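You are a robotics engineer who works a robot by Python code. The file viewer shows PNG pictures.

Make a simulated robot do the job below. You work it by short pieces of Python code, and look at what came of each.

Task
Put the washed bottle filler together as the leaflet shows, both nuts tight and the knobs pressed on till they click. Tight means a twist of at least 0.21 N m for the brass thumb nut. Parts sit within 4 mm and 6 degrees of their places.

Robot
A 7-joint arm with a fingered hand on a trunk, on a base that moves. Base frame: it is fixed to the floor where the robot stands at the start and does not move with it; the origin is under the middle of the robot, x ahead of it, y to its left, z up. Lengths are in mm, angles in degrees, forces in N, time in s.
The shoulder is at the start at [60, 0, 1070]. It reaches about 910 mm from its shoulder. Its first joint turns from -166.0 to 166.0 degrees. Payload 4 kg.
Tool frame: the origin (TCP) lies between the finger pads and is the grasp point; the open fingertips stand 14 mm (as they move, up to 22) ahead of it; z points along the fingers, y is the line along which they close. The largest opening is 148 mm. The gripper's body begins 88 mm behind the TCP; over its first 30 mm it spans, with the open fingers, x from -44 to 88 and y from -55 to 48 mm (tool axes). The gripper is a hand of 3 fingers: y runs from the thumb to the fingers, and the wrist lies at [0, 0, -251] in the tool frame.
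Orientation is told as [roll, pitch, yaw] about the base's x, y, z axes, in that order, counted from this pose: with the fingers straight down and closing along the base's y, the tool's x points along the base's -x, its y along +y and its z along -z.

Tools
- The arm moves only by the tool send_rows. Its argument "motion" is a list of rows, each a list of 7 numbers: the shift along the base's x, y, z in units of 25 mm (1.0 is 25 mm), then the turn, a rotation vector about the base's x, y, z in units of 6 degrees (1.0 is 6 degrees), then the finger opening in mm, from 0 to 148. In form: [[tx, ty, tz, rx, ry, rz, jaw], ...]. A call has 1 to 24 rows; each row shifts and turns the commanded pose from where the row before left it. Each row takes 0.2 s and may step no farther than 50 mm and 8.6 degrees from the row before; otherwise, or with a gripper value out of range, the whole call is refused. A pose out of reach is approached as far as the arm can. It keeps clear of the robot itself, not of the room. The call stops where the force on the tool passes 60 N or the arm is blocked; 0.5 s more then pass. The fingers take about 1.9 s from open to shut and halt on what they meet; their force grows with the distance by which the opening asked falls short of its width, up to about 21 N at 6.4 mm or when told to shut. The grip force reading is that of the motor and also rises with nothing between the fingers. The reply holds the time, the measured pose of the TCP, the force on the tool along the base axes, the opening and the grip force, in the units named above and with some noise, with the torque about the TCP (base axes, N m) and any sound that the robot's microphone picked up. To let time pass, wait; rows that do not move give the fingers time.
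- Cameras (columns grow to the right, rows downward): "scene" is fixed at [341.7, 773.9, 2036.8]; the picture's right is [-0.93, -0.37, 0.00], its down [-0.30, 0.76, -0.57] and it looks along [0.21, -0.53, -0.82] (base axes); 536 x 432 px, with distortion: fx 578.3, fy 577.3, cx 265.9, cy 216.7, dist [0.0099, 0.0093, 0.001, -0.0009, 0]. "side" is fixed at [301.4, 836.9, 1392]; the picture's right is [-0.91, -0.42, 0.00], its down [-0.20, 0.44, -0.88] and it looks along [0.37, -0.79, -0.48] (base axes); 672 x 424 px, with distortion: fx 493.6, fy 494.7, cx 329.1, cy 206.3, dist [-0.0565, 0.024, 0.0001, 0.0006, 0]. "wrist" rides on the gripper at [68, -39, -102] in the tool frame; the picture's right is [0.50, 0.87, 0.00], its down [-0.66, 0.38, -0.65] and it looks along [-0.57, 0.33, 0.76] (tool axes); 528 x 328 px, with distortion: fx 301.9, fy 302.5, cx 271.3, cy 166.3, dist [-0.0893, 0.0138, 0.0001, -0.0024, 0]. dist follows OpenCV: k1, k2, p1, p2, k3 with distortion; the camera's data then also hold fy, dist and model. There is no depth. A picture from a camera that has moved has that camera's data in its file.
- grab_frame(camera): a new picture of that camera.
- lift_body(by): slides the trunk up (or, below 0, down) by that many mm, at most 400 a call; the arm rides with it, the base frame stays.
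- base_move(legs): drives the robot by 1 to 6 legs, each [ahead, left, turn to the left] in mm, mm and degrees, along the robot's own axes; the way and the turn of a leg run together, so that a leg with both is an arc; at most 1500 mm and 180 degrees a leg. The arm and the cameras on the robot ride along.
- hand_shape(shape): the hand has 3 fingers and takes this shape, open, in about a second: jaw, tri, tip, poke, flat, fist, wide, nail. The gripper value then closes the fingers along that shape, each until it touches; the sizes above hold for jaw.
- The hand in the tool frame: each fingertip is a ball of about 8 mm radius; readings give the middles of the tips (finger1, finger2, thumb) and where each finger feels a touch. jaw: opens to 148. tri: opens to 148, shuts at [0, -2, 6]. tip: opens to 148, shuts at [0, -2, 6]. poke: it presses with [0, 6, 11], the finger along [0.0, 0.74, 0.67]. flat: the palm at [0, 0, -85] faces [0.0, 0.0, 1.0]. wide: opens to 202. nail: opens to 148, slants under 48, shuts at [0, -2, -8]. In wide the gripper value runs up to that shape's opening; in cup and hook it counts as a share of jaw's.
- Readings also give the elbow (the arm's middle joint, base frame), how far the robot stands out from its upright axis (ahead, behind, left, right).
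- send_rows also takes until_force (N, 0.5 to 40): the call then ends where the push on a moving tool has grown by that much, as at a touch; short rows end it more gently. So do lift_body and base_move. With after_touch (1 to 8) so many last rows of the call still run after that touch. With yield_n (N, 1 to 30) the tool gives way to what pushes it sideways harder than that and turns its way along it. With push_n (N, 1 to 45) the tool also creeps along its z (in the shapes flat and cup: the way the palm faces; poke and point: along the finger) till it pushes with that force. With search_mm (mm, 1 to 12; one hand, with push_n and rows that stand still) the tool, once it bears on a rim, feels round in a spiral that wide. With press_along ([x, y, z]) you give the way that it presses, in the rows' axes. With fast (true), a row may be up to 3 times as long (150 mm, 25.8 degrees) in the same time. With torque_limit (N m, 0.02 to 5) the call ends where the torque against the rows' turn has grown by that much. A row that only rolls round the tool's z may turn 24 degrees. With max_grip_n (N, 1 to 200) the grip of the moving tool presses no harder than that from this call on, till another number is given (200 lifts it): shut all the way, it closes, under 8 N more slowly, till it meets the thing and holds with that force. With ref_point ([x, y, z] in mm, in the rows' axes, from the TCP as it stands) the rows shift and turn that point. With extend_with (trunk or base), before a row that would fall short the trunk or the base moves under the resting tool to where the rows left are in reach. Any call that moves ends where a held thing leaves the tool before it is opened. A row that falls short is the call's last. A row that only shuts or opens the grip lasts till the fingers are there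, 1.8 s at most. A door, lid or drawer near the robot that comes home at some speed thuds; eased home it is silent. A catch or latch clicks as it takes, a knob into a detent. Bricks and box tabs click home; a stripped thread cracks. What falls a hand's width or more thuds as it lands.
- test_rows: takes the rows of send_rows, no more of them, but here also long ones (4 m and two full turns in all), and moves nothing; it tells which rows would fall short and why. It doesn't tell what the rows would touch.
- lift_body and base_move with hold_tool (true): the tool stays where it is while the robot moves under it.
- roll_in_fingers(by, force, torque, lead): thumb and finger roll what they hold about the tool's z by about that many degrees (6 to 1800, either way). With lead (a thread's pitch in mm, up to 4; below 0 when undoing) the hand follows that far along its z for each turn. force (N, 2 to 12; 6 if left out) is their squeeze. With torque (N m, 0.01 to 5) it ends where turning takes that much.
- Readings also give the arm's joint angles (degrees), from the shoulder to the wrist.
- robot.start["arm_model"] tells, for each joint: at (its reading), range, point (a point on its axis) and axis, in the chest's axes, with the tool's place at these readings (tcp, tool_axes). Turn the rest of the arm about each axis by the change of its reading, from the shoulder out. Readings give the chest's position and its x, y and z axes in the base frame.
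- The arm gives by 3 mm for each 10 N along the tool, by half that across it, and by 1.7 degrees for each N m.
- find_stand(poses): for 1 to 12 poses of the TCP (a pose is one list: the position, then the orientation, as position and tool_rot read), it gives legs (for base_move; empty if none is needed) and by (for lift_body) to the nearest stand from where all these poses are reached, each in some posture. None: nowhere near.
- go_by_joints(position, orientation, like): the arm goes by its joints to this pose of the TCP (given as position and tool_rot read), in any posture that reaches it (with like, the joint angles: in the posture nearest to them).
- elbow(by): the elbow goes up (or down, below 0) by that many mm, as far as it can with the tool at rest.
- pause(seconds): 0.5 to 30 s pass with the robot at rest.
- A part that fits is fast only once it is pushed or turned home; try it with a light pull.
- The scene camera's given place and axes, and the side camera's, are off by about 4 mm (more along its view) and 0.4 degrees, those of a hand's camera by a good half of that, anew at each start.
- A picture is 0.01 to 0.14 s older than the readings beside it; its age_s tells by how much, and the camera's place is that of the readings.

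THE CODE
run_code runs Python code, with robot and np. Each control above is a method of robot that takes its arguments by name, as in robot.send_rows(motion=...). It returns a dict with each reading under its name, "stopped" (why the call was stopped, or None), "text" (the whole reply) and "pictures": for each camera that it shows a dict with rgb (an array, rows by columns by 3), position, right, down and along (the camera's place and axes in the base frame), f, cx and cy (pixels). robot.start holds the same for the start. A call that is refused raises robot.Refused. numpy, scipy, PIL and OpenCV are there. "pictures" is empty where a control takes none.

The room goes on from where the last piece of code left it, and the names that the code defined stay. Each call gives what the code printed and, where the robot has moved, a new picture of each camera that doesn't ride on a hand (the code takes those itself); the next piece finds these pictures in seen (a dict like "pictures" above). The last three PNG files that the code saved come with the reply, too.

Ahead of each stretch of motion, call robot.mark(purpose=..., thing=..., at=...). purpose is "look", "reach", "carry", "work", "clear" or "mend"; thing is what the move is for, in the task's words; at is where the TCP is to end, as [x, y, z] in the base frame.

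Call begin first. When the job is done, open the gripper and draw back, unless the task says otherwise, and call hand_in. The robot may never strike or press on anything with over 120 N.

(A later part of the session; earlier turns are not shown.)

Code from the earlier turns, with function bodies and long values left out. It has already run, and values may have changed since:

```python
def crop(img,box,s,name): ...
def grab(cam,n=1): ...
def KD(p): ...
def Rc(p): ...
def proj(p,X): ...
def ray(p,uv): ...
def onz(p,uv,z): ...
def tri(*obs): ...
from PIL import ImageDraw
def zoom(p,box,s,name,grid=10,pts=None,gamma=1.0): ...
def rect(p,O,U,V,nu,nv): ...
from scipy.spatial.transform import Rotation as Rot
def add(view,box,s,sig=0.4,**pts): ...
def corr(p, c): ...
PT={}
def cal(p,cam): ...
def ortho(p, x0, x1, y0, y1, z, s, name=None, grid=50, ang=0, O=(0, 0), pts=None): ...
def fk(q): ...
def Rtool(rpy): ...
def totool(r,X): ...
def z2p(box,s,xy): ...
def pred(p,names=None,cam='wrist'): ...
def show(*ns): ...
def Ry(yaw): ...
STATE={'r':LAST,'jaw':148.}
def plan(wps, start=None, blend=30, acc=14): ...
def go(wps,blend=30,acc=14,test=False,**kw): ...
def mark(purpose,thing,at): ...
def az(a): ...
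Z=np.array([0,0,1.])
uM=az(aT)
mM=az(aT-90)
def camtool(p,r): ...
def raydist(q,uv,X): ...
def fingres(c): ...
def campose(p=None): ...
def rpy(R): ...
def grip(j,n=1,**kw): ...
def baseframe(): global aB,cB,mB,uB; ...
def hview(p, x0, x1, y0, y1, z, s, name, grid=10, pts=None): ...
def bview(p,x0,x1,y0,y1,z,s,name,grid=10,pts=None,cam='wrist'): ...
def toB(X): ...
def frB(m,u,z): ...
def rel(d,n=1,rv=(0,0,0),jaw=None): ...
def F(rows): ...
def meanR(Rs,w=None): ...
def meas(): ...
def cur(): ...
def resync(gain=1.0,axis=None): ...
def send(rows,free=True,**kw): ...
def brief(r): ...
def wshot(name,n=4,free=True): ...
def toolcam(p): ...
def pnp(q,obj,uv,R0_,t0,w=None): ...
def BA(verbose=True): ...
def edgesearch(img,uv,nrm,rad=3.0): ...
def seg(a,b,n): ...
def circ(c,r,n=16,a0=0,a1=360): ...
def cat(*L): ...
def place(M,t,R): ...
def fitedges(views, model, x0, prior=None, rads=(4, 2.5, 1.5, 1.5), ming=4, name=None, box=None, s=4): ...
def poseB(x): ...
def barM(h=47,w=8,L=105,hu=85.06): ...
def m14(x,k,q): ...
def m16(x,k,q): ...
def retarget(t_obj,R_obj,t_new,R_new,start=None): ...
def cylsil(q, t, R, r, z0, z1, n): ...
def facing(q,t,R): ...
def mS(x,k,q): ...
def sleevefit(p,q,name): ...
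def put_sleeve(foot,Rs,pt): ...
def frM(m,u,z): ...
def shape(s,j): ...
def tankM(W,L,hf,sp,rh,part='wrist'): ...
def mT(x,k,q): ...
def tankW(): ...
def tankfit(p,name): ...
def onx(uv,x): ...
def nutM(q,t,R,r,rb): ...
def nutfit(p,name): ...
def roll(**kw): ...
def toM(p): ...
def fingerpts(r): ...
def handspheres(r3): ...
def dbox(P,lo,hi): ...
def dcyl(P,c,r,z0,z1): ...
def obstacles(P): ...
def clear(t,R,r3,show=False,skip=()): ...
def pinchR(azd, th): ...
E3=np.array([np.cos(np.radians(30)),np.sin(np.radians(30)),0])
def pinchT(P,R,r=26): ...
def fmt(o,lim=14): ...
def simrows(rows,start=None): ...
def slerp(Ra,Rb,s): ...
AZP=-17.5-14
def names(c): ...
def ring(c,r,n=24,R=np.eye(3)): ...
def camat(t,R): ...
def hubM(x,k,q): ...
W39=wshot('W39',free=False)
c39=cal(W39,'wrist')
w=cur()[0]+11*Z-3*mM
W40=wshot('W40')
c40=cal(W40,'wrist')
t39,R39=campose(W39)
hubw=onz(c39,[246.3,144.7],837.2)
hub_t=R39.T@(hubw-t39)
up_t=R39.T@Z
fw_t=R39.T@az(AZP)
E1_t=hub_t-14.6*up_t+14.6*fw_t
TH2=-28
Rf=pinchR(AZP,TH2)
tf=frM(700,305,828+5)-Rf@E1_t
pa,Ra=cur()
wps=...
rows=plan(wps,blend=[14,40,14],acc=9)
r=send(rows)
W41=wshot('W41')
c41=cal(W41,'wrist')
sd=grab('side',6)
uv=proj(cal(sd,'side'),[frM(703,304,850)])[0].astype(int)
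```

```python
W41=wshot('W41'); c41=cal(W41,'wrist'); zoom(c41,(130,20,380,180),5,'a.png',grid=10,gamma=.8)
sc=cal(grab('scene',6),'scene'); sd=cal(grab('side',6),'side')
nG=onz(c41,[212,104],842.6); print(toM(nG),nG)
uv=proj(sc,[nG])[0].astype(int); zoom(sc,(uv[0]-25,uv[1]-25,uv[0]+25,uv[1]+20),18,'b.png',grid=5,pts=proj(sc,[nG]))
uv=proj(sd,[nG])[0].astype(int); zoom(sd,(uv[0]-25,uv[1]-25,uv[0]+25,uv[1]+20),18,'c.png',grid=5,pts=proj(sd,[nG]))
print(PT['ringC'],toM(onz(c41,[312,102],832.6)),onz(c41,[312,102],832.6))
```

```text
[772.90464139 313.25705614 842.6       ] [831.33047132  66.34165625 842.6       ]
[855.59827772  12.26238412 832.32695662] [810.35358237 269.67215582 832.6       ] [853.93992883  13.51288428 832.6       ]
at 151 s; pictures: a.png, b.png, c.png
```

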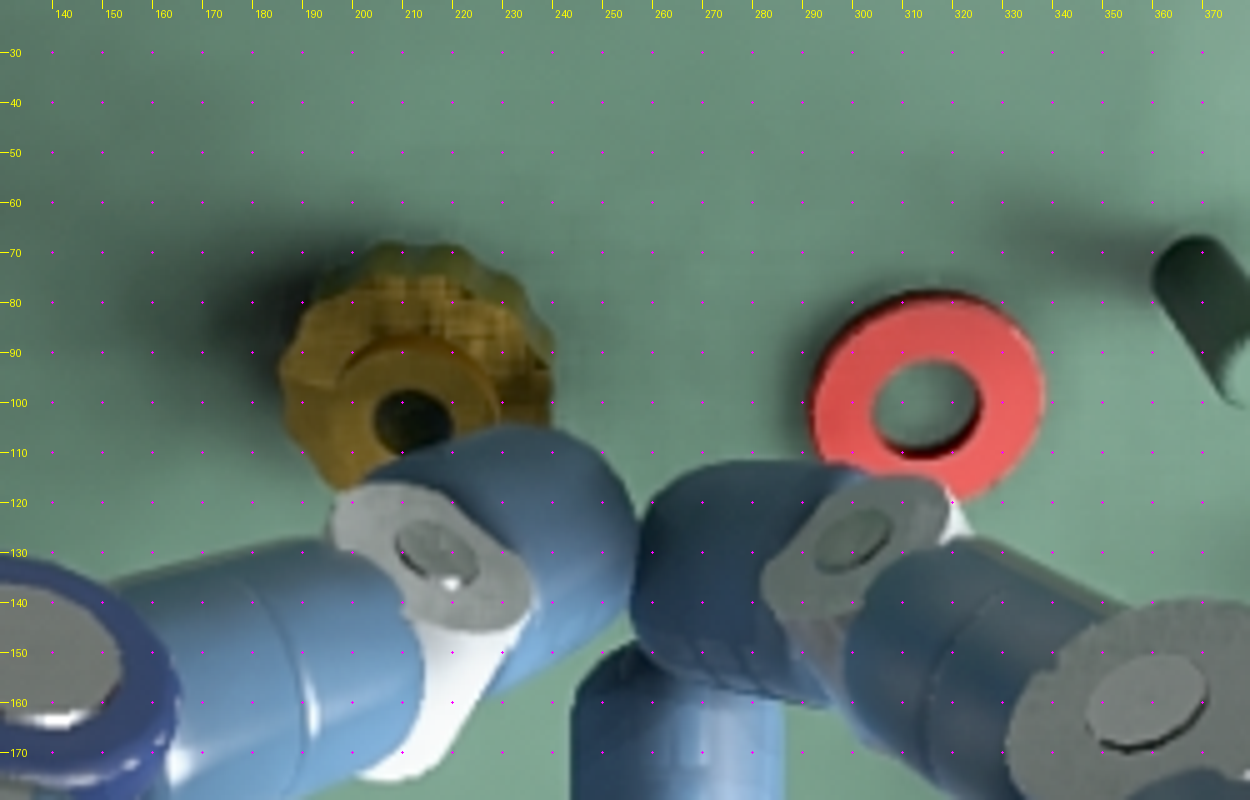

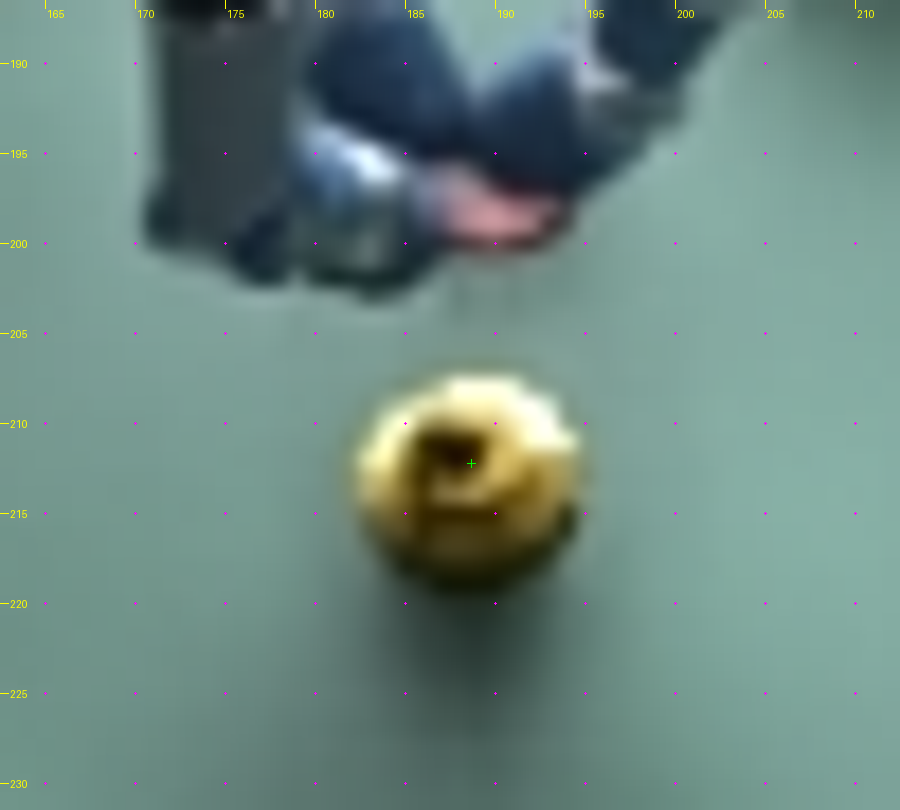

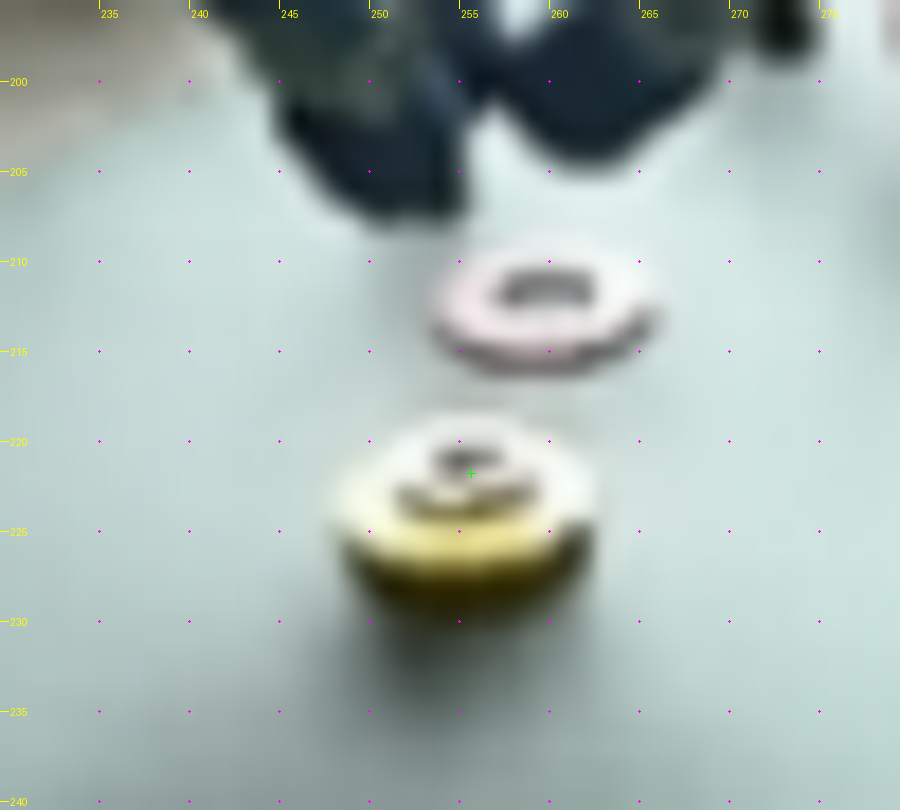

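```python
A_=np.zeros((3,3));b_=np.zeros(3)
for p,uv,w in ((c41,[212,104],9),(sc,[187.7,211.7],1),(sd,[255,221],1.3)):
    d=ray(p,uv)[0]; M=(np.eye(3)-np.outer(d,d))*w; A_+=M; b_+=M@p['position']
nG=np.linalg.solve(A_,b_); print(nG,toM(nG)); nG=onz(c41,[212,104],843.8)
AZP=-15; TH1=60; Rp=pinchR(AZP,TH1); Pg=np.array([nG[0],nG[1],836.0]); tp=pinchT(Pg,Rp,25.5)
pa,Ra=cur(); hov=tp+15*Z-2*mM
STATE['jaw']=6.3
wps=[((pa+hov)/2+10*Z,slerp(Ra,Rp,.6),43,30),(hov,Rp,43,25)]
rows=plan(wps,blend=30); print(len(rows))
for p,R,j in simrows(rows):
    S_,L_=handspheres([j/2+8]*3); P_=p+S_[:,:3]@R.T
    print(toM(p).round(0),round(j),fmt(clear(p,R,[j/2+8]*3),25),'nut',(dcyl(P_,nG,14.6,828,844)-S_[:,3]).min().round(1))
print(fmt(clear(tp,Rp,[29.5]*3),25))
print(robot.test_rows(motion=rows+rel(tp-hov,1,jaw=43))['text'])
```

```text
[832.66998347  66.65548346 844.86029307] [774.08778717 313.95915754 844.86029307]
10
[792. 296. 885.] 9  nut 26.8
[791. 297. 885.] 14  nut 26.2
[789. 299. 885.] 21  nut 25.1
[786. 301. 885.] 29  nut 23.5
[784. 303. 884.] 38  nut 21.0
[782. 305. 882.] 43  nut 17.3
[778. 308. 876.] 43 mat:24.6(f1s0) nut 10.9
[775. 311. 870.] 43 mat:18.6(f1s0) table:24.1(f1s0) nut 6.3
[774. 313. 867.] 43 mat:14.9(f1s0) table:20.4(f1s0) nut 4.6
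[773. 314. 865.] 43 mat:13.3(f1s0) table:18.8(f1s0) nut 4.2
mat:-1.7(f1s0) table:3.8(f1s0)
every row is in reach
fingertips at the last pose, as now bent (base frame): [[840.0, 64.0, 852.0], [833.0, 56.0, 843.0], [838.0, 76.0, 843.0]]
at 151 s; pictures: scene, side
```

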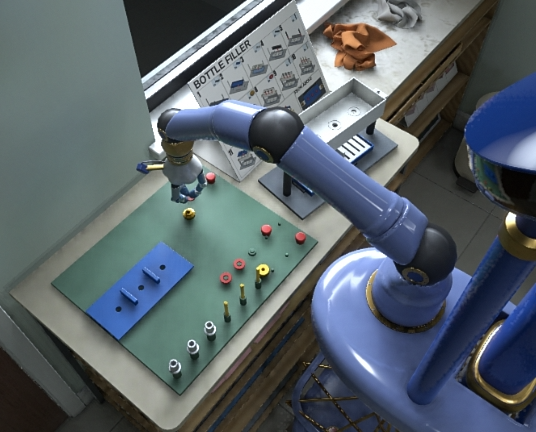

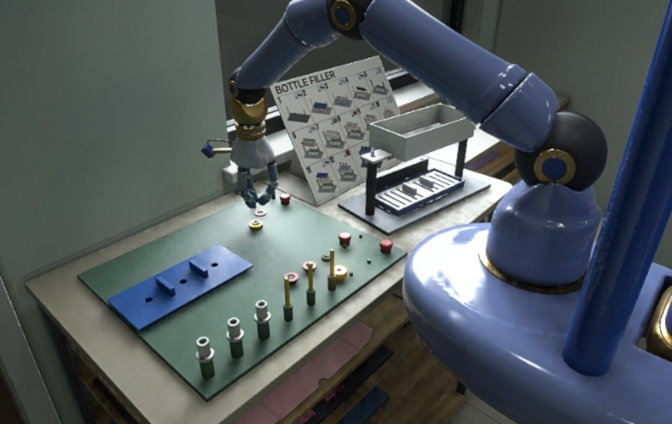

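```python
mark('mend','fallen brass thumb nut',hov); r=send(rows); print(r['text'])
W42=wshot('W42'); c42=cal(W42,'wrist')
zoom(c42,(165,65,315,215),6,'a.png',grid=10,pts=proj(c42,np.r_[ring(nG,8.8,12),ring(nG,4.2,8)]),gamma=.8)
```

```text
t 153.0 pos [830.6, 67.2, 865.6] rot [40.7, 48.4, -146.0] F [-0.1, 0.1, -0.6] T [0.0, -0.01, 0.01] w 42.6 gf 0.1
   track err [0.1 0.1 1.2] [-0.13 -0.12 -0.05]
t: 153.0
position: [830.6, 67.2, 865.6]
tool_rot: [40.7, 48.4, -146.0]
ft_force: [-0.1, 0.1, -0.6]
torque: [0.0, -0.01, 0.01]
grip_width: 42.6
grasp_force: 0.1
shape: tip
fingertips: [[26.1, 13.6, 6.3], [-24.7, 15.4, 5.6], [-0.2, -29.8, 6.2]]
joint angles: [-12.1, 53.7, -3.7, 123.0, 6.9, -56.1, 62.9]
elbow: [566.4, 148.3, 1313.5]
joints allow a turn about the tool's z of: [220.0, -350.0]
trunk travel left (down, up): [-577.0, 13.0]
robot x, y, heading: [219.3, 184.6, -16.5]
stands out: [651.0, 335.0, 317.0, 310.0]
chest position: [218.9, 188.0, 1142.5]
chest axes: [[0.9595, -0.2818, 0.0], [0.2818, 0.9595, -0.0002], [0.0001, 0.0001, 1.0]]
at 153 s; pictures: scene, side, a.png
```

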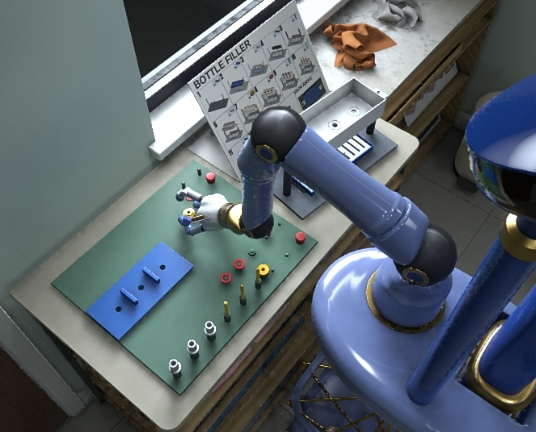

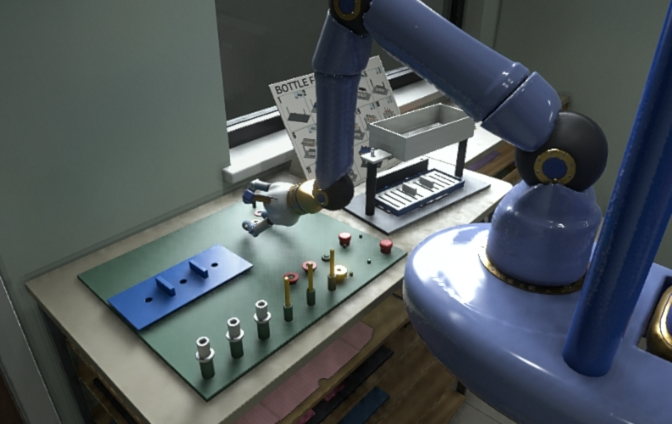

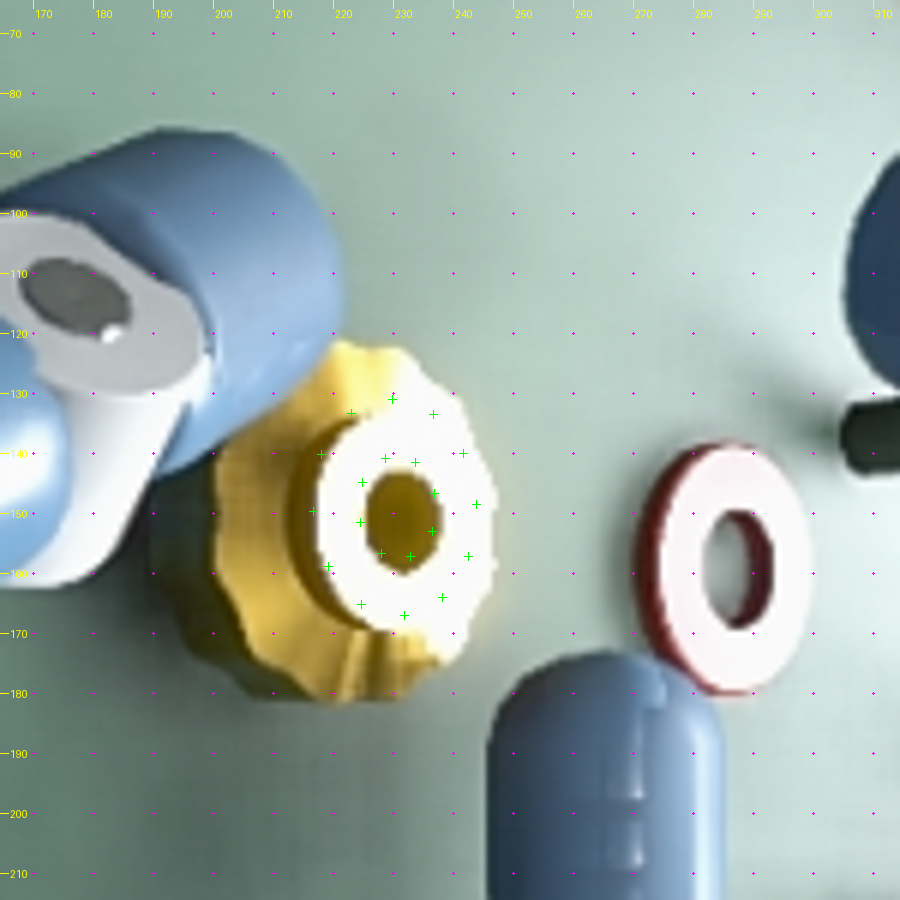

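```python
X_,e_=tri((c41,[212,104]),(c42,[231.7,151.3])); print(X_,e_)
Xr,e_=tri((c41,[314.7,101.3]),(c42,[287.7,159.2])); print('ringC',Xr,e_)
nG=onz(c42,[231.7,151.3],X_[2]); print(nG)
t42,R42=campose(W42); tips=np.mean([np.array(STATE['r']['fingertips'])],0); print(toM(t42+tips@R42.T))
im=zoom(c42,(180,110,260,190),11,None,grid=10,gamma=.6); dr=ImageDraw.Draw(im)
for rr,dz,col in ((8.8,0,'lime'),(14.6,-5.8,'cyan'),(14.6,-14.5,'magenta')):
    for u,v in proj(c42,ring(nG+dz*Z,rr,48)):
        a,b=(u-180+.5)*11,(v-110+.5)*11; dr.ellipse([a-2,b-2,a+2,b+2],fill=col)
im.save('a.png')
```

```text
[831.53744399  66.01021204 843.67922167] [array([0.49, 0.9 ]), array([-0.67, -0.9 ])]
ringC [854.71689193  11.85773094 832.50592545] [array([0.3 , 0.75]), array([-0.46, -0.55])]
[831.34547602  65.43464683 843.67922167]
[[792.84355735 315.92430542 888.19012179]
 [771.82198043 287.98083088 851.28991129]
 [769.3615672  339.3156398  849.76224631]]
at 153 s; pictures: a.png
```

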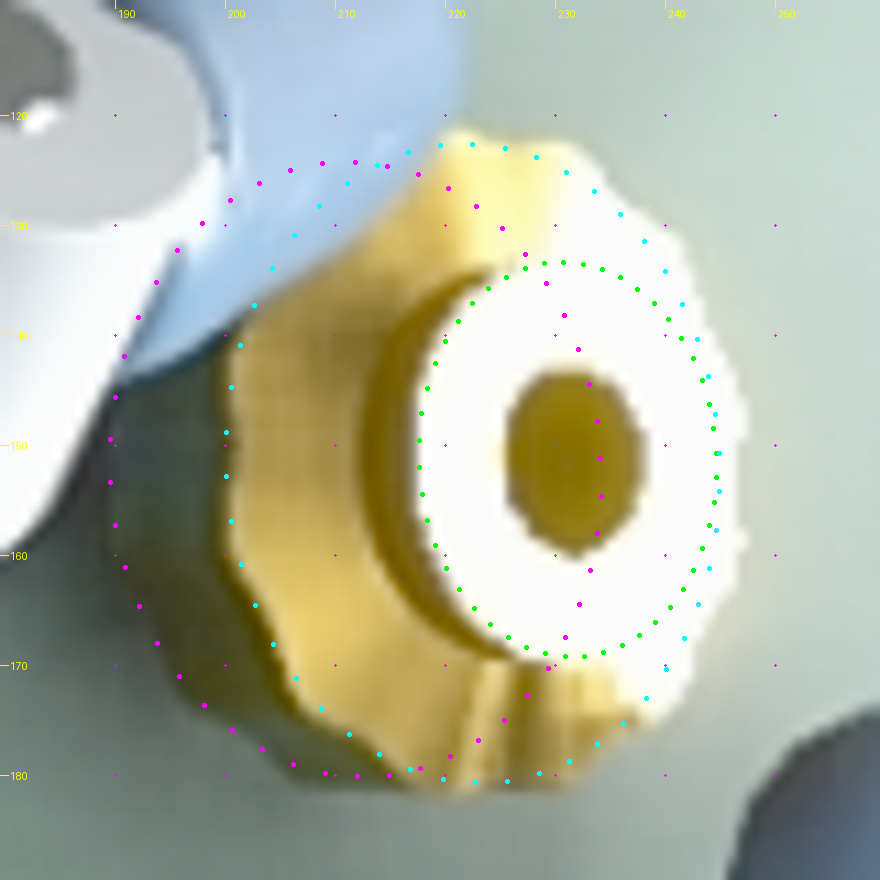

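```python
tgt=pinchT(np.array([nG[0],nG[1],836.0]),Rp,26.3); d=tgt-t42; print(d)
rows=rel([d[0],d[1],-9],2)+rel([0,0,-3],2)+rel([0,0,-6],5)
mark('mend','fallen brass thumb nut',tgt); r=send(rows,until_force=2.5); print(r['text'])
W43=wshot('W43',free=False); c43=cal(W43,'wrist')
t_,R_=campose(W43); tips=np.array(r['fingertips']); print(toM(t_+tips@R_.T))
zoom(c43,(165,65,315,215),6,'a.png',grid=10,pts=proj(c43,np.r_[ring(nG,8.8,12),ring(nG,4.2,8)]),gamma=.8)
```

```text
[  1.38806131  -1.78466089 -15.53791694]
t 155.1 pos [833.7, 65.6, 852.0] rot [40.7, 48.4, -146.1] F [0.7, 0.5, 1.7] T [0.02, 0.01, 0.0] w 43.0 gf 0.1
   | touch: [-, -, [-4.4, -31.0, 15.0]]
   | stopped in row 8: the force on the tool changed by as much as was asked; the commanded pose now lies on the row's line, as far along as the tool got
t: 155.1
position: [833.7, 65.6, 852.0]
tool_rot: [40.7, 48.4, -146.1]
ft_force: [0.7, 0.5, 1.7]
torque: [0.02, 0.01, 0.0]
grip_width: 43.0
grasp_force: 0.1
shape: tip
fingertips: [[26.1, 13.6, 6.3], [-24.7, 15.4, 5.6], [-0.4, -29.2, 5.7]]
touch: [-, -, [-4.4, -31.0, 15.0]]
joint angles: [-11.7, 56.1, -3.5, 121.5, 6.7, -57.1, 63.1]
elbow: [574.9, 142.9, 1302.8]
joints allow a turn about the tool's z of: [220.0, -340.0]
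trunk travel left (down, up): [-577.0, 13.0]
robot x, y, heading: [219.3, 184.6, -16.5]
stands out: [652.0, 335.0, 316.0, 310.0]
chest position: [218.8, 187.9, 1142.5]
chest axes: [[0.9594, -0.2819, 0.0], [0.2819, 0.9594, -0.0001], [0.0, 0.0001, 1.0]]
stopped in row 8: the force on the tool changed by as much as was asked; the commanded pose now lies on the row's line, as far along as the tool got
[[794.83626038 314.62714952 874.62829361]
 [773.74727126 286.69461253 837.75827984]
 [770.97089396 337.39569585 836.59557632]]
at 155 s; pictures: scene, side, a.png
```

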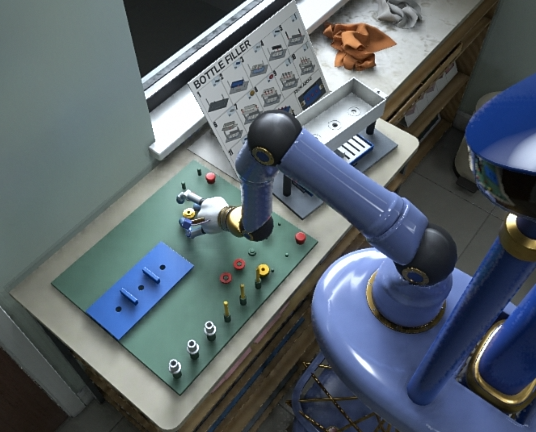

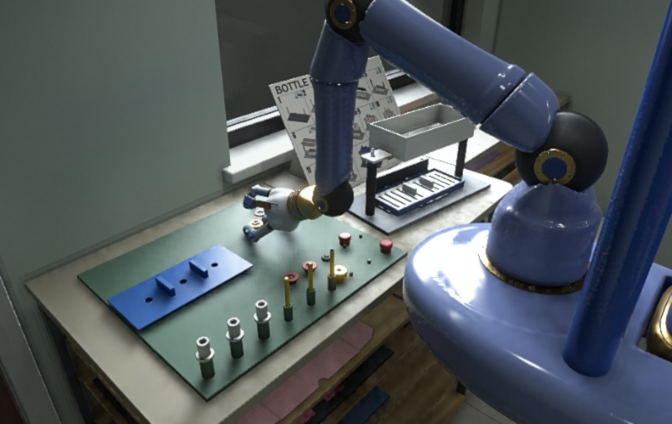

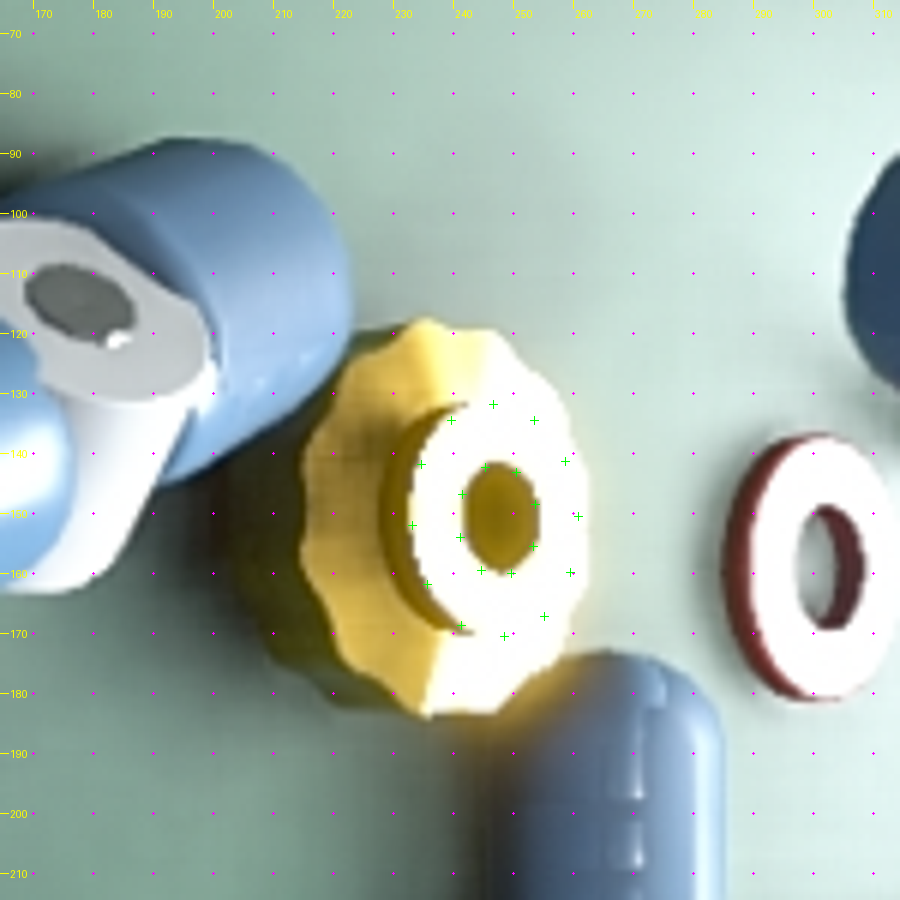

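```python
r=send(rel([0,0,-1.0],1,jaw=35)+rel([0,0,-1.0],1,jaw=25)+rel([0,0,0],3,jaw=25),max_grip_n=5); print(r['text'])
W44=wshot('W44',free=False); c44=cal(W44,'wrist')
t_,R_=campose(W44); tips=np.array(r['fingertips']); print(toM(t_+tips@R_.T))
zoom(c44,(165,65,315,215),6,'a.png',grid=10,pts=proj(c44,np.r_[ring(nG,8.8,12),ring(nG,4.2,8)]),gamma=.8)
```

```text
t 156.4 pos [832.5, 64.6, 850.8] rot [40.7, 48.4, -146.1] F [0.1, 0.5, 0.4] T [0.02, -0.01, -0.01] w 31.2 gf 5.1
   | mean force: [-0.06, 0.25, 0.29]
   | touch: [-, [-15.7, 8.6, 6.1], [-1.4, -18.3, 6.8]]
t: 156.4
position: [832.5, 64.6, 850.8]
tool_rot: [40.7, 48.4, -146.1]
ft_force: [0.1, 0.5, 0.4]
mean force: [-0.06, 0.25, 0.29]
torque: [0.02, -0.01, -0.01]
grip_width: 31.2
grasp_force: 5.1
shape: tip
fingertips: [[15.3, 8.9, 2.4], [-18.1, 13.5, 6.2], [0.6, -23.0, 6.2]]
touch: [-, [-15.7, 8.6, 6.1], [-1.4, -18.3, 6.8]]
joint angles: [-11.6, 56.4, -3.5, 121.4, 6.6, -57.3, 63.1]
elbow: [575.9, 141.4, 1299.0]
joints allow a turn about the tool's z of: [220.0, -340.0]
trunk travel left (down, up): [-577.0, 13.0]
robot x, y, heading: [219.3, 184.6, -16.5]
stands out: [645.0, 335.0, 317.0, 310.0]
chest position: [218.9, 187.9, 1142.5]
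chest axes: [[0.9595, -0.2818, -0.0001], [0.2818, 0.9595, -0.0001], [0.0001, 0.0001, 1.0]]
[[785.76651201 312.49052469 865.16784354]
 [776.57449839 291.3914217  840.23804735]
 [773.72973614 332.26636676 838.48129081]]
at 156 s; pictures: scene, side, a.png
```

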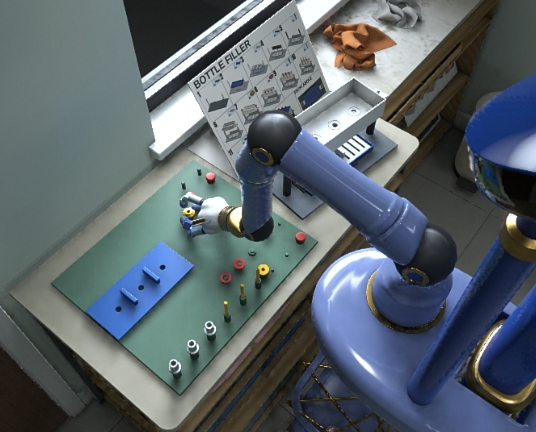

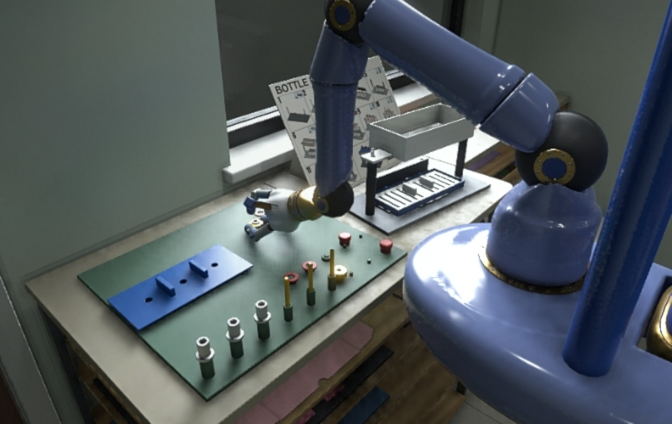

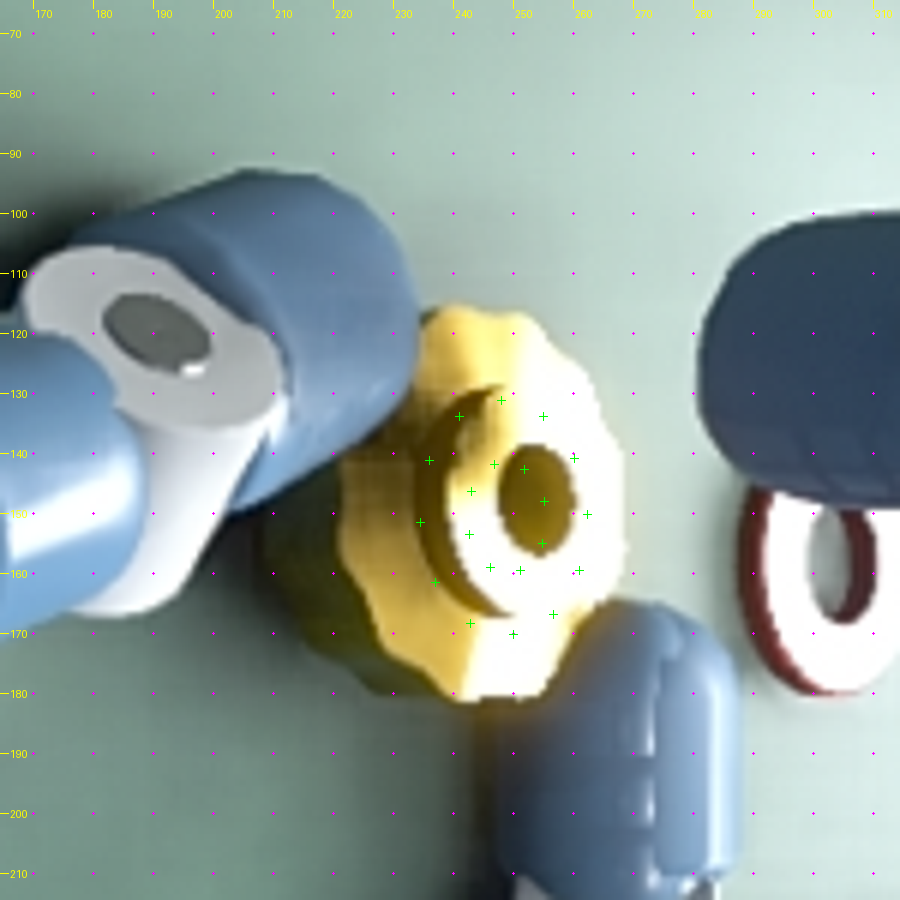

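```python
t44,R44=campose(W44); LAT=np.array([.5,-.866,0]); pc=np.mean([[-15.7,8.6,6.1],[-1.4,-18.3,6.8],[-18.1,13.5,6.2],[0.6,-23.0,6.2]],0)
o=R44.T@(c44['position']-t44); dr_=R44.T@ray(c44,[254,147.6])[0]; hub_t=o+dr_*((pc-o)@LAT)/(dr_@LAT)
up_t=R44.T@Z; fw_t=R44.T@az(AZP); print('hub top from pinch: fwd',(hub_t-pc)@fw_t,'up',(hub_t-pc)@up_t,'world',toM(t44+R44@hub_t))
E1_t=hub_t-14.7*up_t+14.9*fw_t
TH2=-17; Rf=pinchR(AZP,TH2); pa,Ra=cur(); e0=pa+Ra@E1_t; print('E1 now',toM(e0))
# E1 keeps a few mm over the mat while the hand swings about it
N=12; rows=[]; pp,RR=pa,Ra; e1=frM(712,318,828.5+2.0)
for k in range(1,N+1):
    s=k/N; sa=np.interp(s,[0,1/N,2/N,1-2/N,1-1/N,1],[0,.035,.125,.9,.972,1]); R=slerp(Ra,Rf,sa)
    e=e0+(e1-e0)*(3*s*s-2*s**3)+Z*4*np.sin(np.pi*s)**.6; p=e-R@E1_t
    rows.append([*((p-pp)/25),*(np.degrees(Rot.from_matrix(R@RR.T).as_rotvec())/6),25]); pp,RR=p,R
for (p,R,j),rw in zip(simrows(rows),rows): print(toM(p).round(0),toM(p+R@E1_t).round(1),round(np.linalg.norm(rw[3:6])*6,1),fmt(clear(p,R,[17.7,23,23]),10))
print(robot.test_rows(motion=F(rows))['text'])
```

```text
hub top from pinch: fwd 0.39734056037864673 up 5.413775034028421 world [775.68393981 311.94321665 844.76381146]
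E1 now [790.39275945 312.89523216 829.42485944]
[774. 313. 853.] [788.9 313.  831.2] 2.7 mat:4.0(f2s0) table:9.5(f2s0)
[772. 313. 855.] [784.6 313.3 832.1] 6.9 mat:6.8(f2s0)
[769. 313. 858.] [778.1 313.7 832.8] 7.5 mat:9.3(f2s0)
[764. 314. 859.] [770.1 314.2 833.4] 7.5 
[759. 315. 860.] [760.9 314.8 833.7] 7.5 
[752. 316. 860.] [751.2 315.4 834. ] 7.5 
[746. 316. 860.] [741.5 316.1 834. ] 7.5 
[740. 317. 859.] [732.3 316.7 833.9] 7.5 
[735. 318. 857.] [724.2 317.2 833.6] 7.5 
[732. 318. 855.] [717.8 317.6 833.1] 7.5 
[730. 319. 853.] [713.5 317.9 832.3] 5.5 mat:6.7(f0s0)
[729. 319. 851.] [712.  318.  830.5] 2.2 mat:3.8(f0s0) table:9.3(f0s0)
every row is in reach
fingertips at the last pose, as now bent (base frame): [[806.0, 80.0, 843.0], [774.0, 68.0, 848.0], [783.0, 107.0, 849.0]]
at 156 s; pictures: scene, side
```

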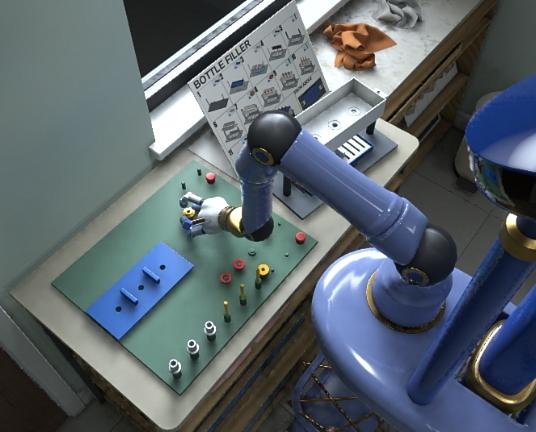

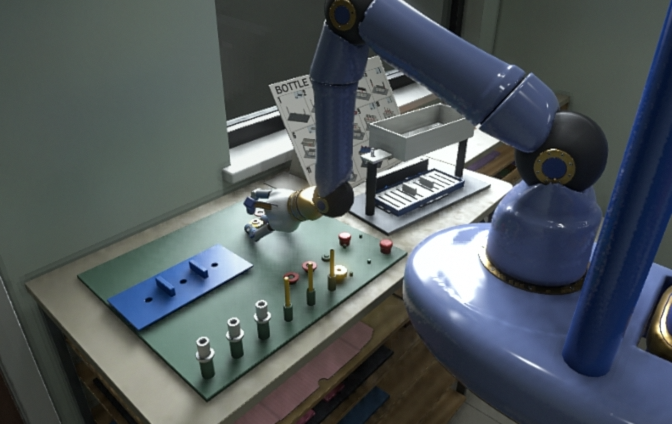

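```python
rows=[]; pp,RR=pa,Ra
for k in range(1,N+1):
    s=k/N; sa=np.interp(s,[0,1/N,2/N,1-2/N,1-1/N,1],[0,.035,.125,.9,.972,1]); R=slerp(Ra,Rf,sa)
    e=e0+(e1-e0)*(3*s*s-2*s**3)+Z*7*max(np.sin(np.pi*s),0)**.6; p=e-R@E1_t
    rows.append([*((p-pp)/25),*(np.degrees(Rot.from_matrix(R@RR.T).as_rotvec())/6),25]); pp,RR=p,R
mark('mend','fallen brass thumb nut',pp); r=send(rows); print(r['text'])
W45=wshot('W45'); c45=cal(W45,'wrist')
zoom(c45,(165,65,315,215),6,'a.png',grid=10,gamma=.8)
sd=cal(grab('side',6),'side'); uv=proj(sd,[e1+15*Z])[0].astype(int); zoom(sd,(uv[0]-35,uv[1]-40,uv[0]+35,uv[1]+20),14,'b.png',grid=0,gamma=.8)
```

```text
t 159.3 pos [791.4, 83.0, 851.0] rot [-8.5, -14.6, -163.9] F [-0.4, 0.2, -0.1] T [0.02, 0.0, -0.03] w 31.2 gf 5.2
   | touch: [-, [-17.3, 7.0, 6.6], [-2.0, -17.7, 7.3]]
   track err [ 0.4 -1.7  0.8] [ 0.17  0.08 -0.06]
t: 159.3
position: [791.4, 83.0, 851.0]
tool_rot: [-8.5, -14.6, -163.9]
ft_force: [-0.4, 0.2, -0.1]
torque: [0.02, 0.0, -0.03]
grip_width: 31.2
grasp_force: 5.2
shape: tip
fingertips: [[15.3, 8.9, 2.4], [-20.0, 11.7, 5.8], [0.6, -23.0, 6.2]]
touch: [-, [-17.3, 7.0, 6.6], [-2.0, -17.7, 7.3]]
joint angles: [-8.9, 63.2, -5.1, 64.9, 6.2, 69.0, 61.5]
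elbow: [589.1, 128.0, 1261.3]
joints allow a turn about the tool's z of: [130.0, -260.0]
trunk travel left (down, up): [-577.0, 13.0]
robot x, y, heading: [219.3, 184.6, -16.5]
stands out: [699.0, 335.0, 316.0, 310.0]
chest position: [218.9, 187.9, 1142.5]
chest axes: [[0.9595, -0.2818, -0.0002], [0.2818, 0.9595, -0.0001], [0.0002, 0.0, 1.0]]
at 159 s; pictures: scene, side, a.png, b.png
```

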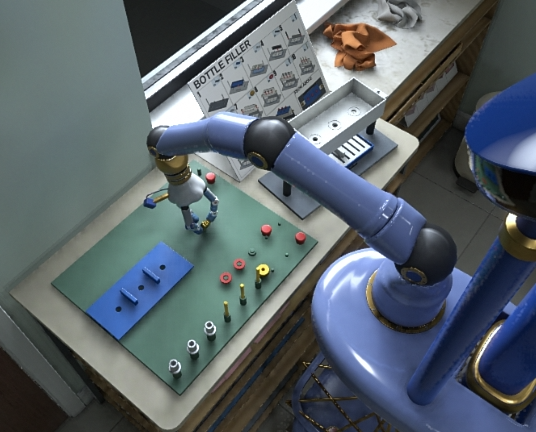

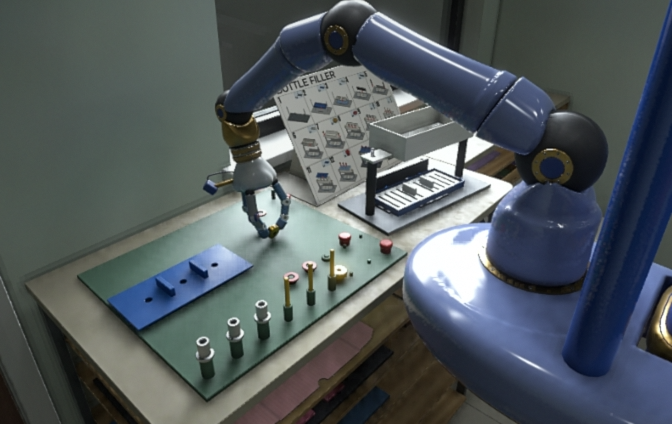

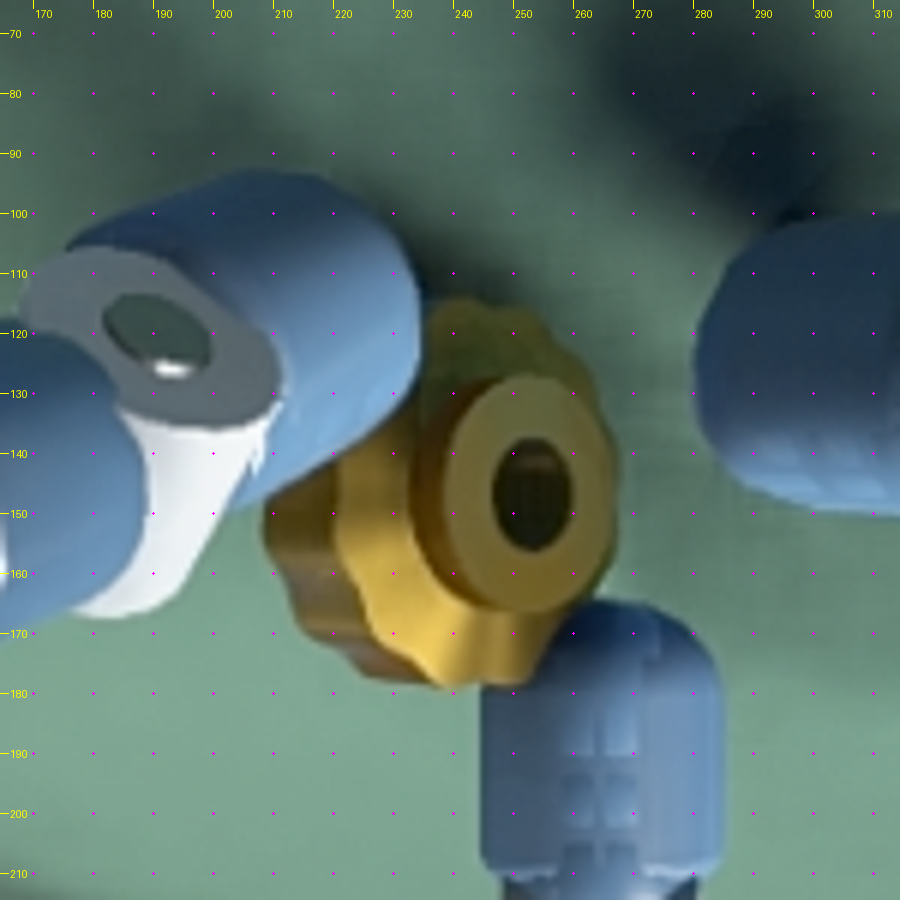

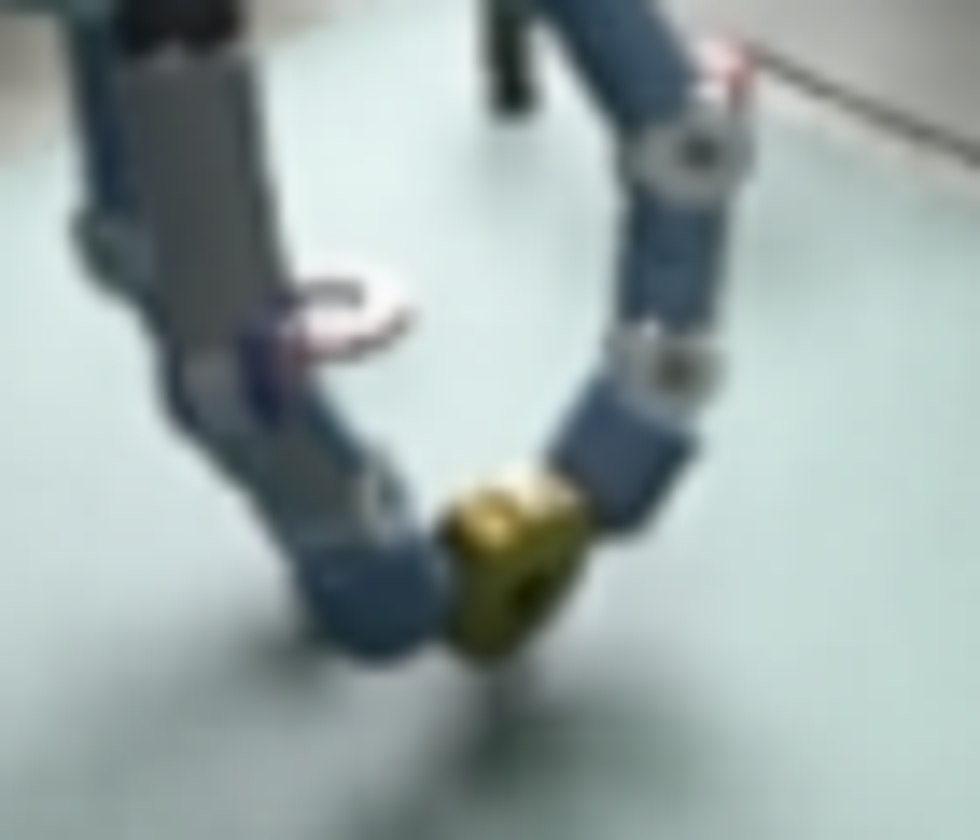

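```python
fw=az(AZP); w=cur()[0]+fw*6-Z*5.5
mark('mend','fallen brass thumb nut',w)
r=send(rel([0,0,-2.8],2)+rel(fw*6-Z*2.7,3)+rel([0,0,0],2),free=False,until_force=7); print(r['text'])
W46=wshot('W46',free=False); c46=cal(W46,'wrist')
zoom(c46,(165,65,315,215),6,'a.png',grid=10,gamma=.8)
sd=cal(grab('side',6),'side'); zoom(sd,(uv[0]-35,uv[1]-40,uv[0]+35,uv[1]+20),14,'b.png',grid=0,gamma=.8)
```

```text
t 160.8 pos [796.6, 82.8, 846.3] rot [-8.6, -14.6, -163.9] F [-0.7, -0.4, 3.9] T [0.01, 0.07, 0.01] w 32.3 gf 5.0
   | mean force: [-0.77, 0.19, 3.76]
   | touch: [-, [-17.9, 7.0, 5.9], [-3.4, -19.5, 6.2]]
t: 160.8
position: [796.6, 82.8, 846.3]
tool_rot: [-8.6, -14.6, -163.9]
ft_force: [-0.7, -0.4, 3.9]
mean force: [-0.77, 0.19, 3.76]
torque: [0.01, 0.07, 0.01]
grip_width: 32.3
grasp_force: 5.0
shape: tip
fingertips: [[15.3, 8.9, 2.4], [-21.4, 12.3, 4.4], [-0.2, -24.0, 6.1]]
touch: [-, [-17.9, 7.0, 5.9], [-3.4, -19.5, 6.2]]
joint angles: [-8.8, 64.8, -5.1, 62.5, 6.2, 69.8, 61.6]
elbow: [592.0, 128.3, 1254.3]
joints allow a turn about the tool's z of: [130.0, -260.0]
trunk travel left (down, up): [-577.0, 13.0]
robot x, y, heading: [219.2, 184.6, -16.5]
stands out: [705.0, 335.0, 316.0, 310.0]
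chest position: [220.3, 187.2, 1141.0]
chest axes: [[0.9595, -0.2818, 0.0002], [0.2818, 0.9595, -0.0001], [-0.0001, 0.0001, 1.0]]
at 161 s; pictures: scene, side, a.png, b.png
```

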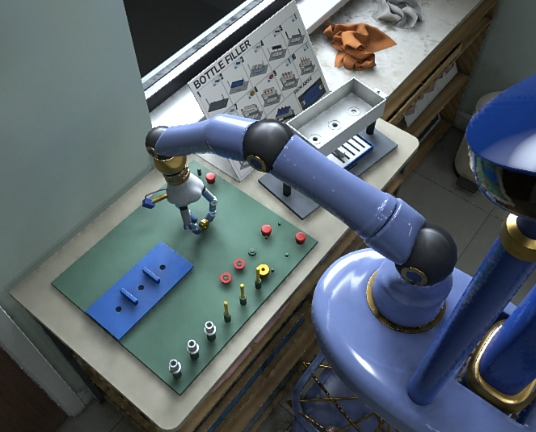

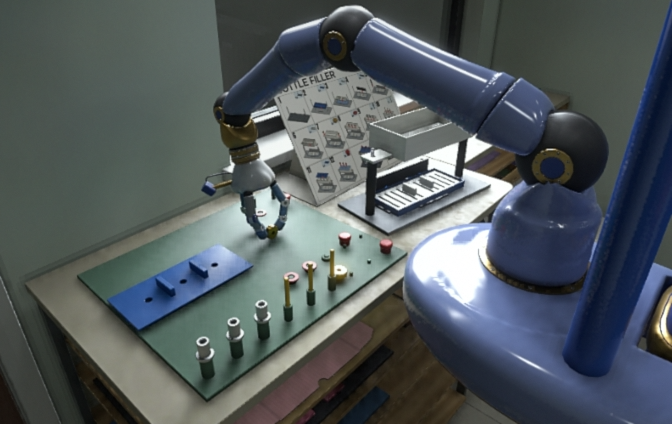

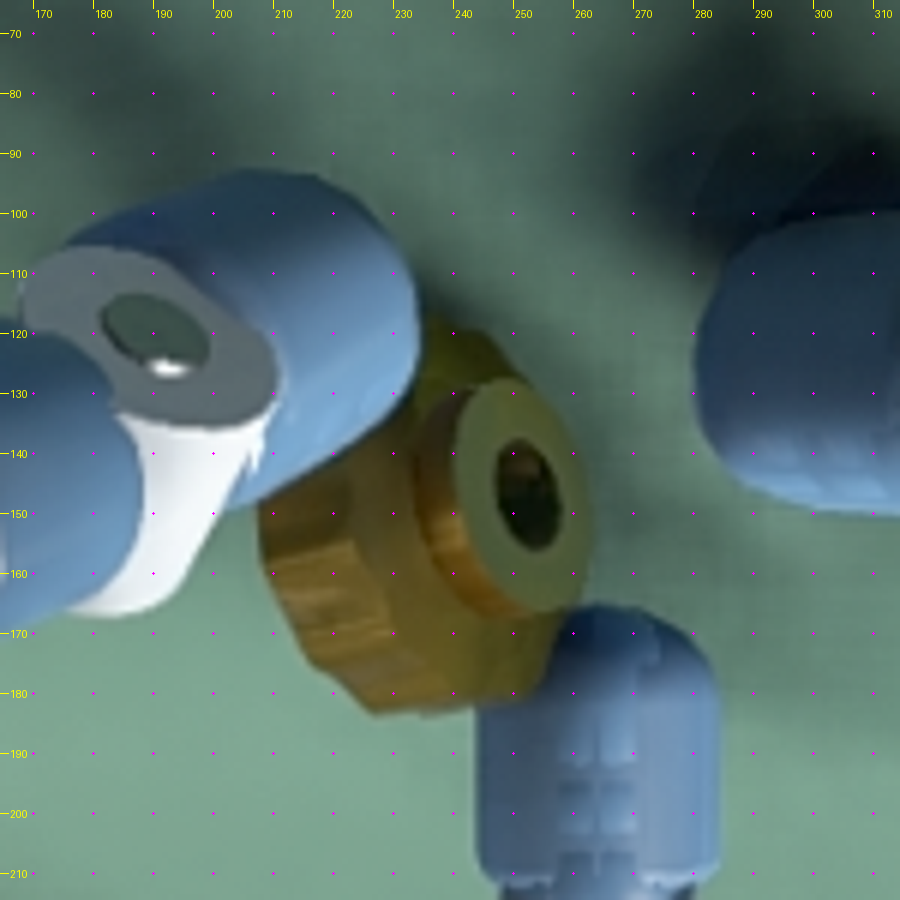

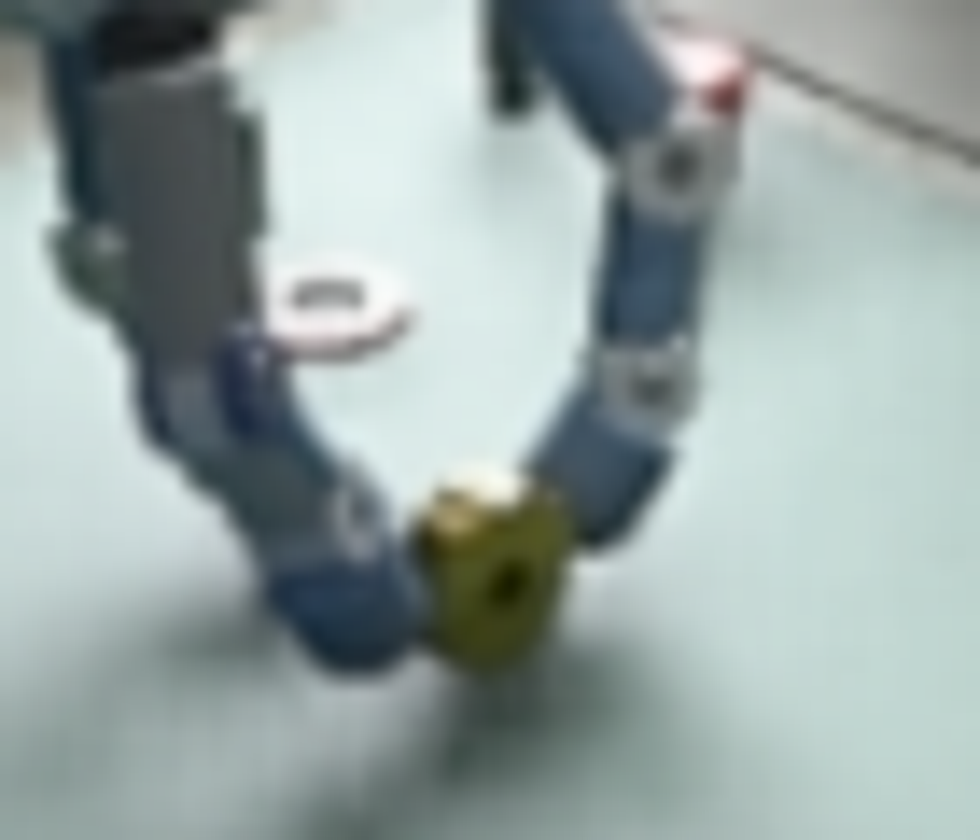

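```python
def hubfit(p,c0,phi0,name,vis=None):
    q=cal(p,'wrist'); q['rgbf']=p.get('rgbf',p['rgb'].astype(float))
    def Rn(ph,ps): return Rot.from_rotvec(Z*np.radians(ps)).as_matrix()@Rot.from_rotvec(np.cross(Z,fw)*np.radians(ph)).as_matrix()
    def M(x,k,q): return place(cat(circ((0,0,0),4.25,24),circ((0,0,0),8.85,36)),np.array(x[:3]),Rn(x[3],x[4]))
    x=fitedges([q],M,[*c0,phi0,0],prior=[2,2,2,15,8],rads=(4,3,2,1.2,1.2),name=name); return x
t46,R46=campose(W46); c0=t46+R46@hub_t; c0=c46['position']+ray(c46,[252.5,147])[0]*np.linalg.norm(c0-c46['position'])
x46=hubfit(W46,c0,92,'a.png'); print(toM(x46[:3]), toM(t46+np.array(r['fingertips'])@R46.T))
```

```text
fit [791.15  84.94 845.31  90.56  -0.74] sd [0.6  0.29 0.58 0.52 0.53] n 60 med 0.11 out 0
[728.98853698 318.91422982 845.30787747] [[750.58270682 318.48776203 838.89385808]
 [722.17116342 295.93608088 845.72436894]
 [720.04691526 337.91960708 844.02404631]]
at 161 s; pictures: a.png
```

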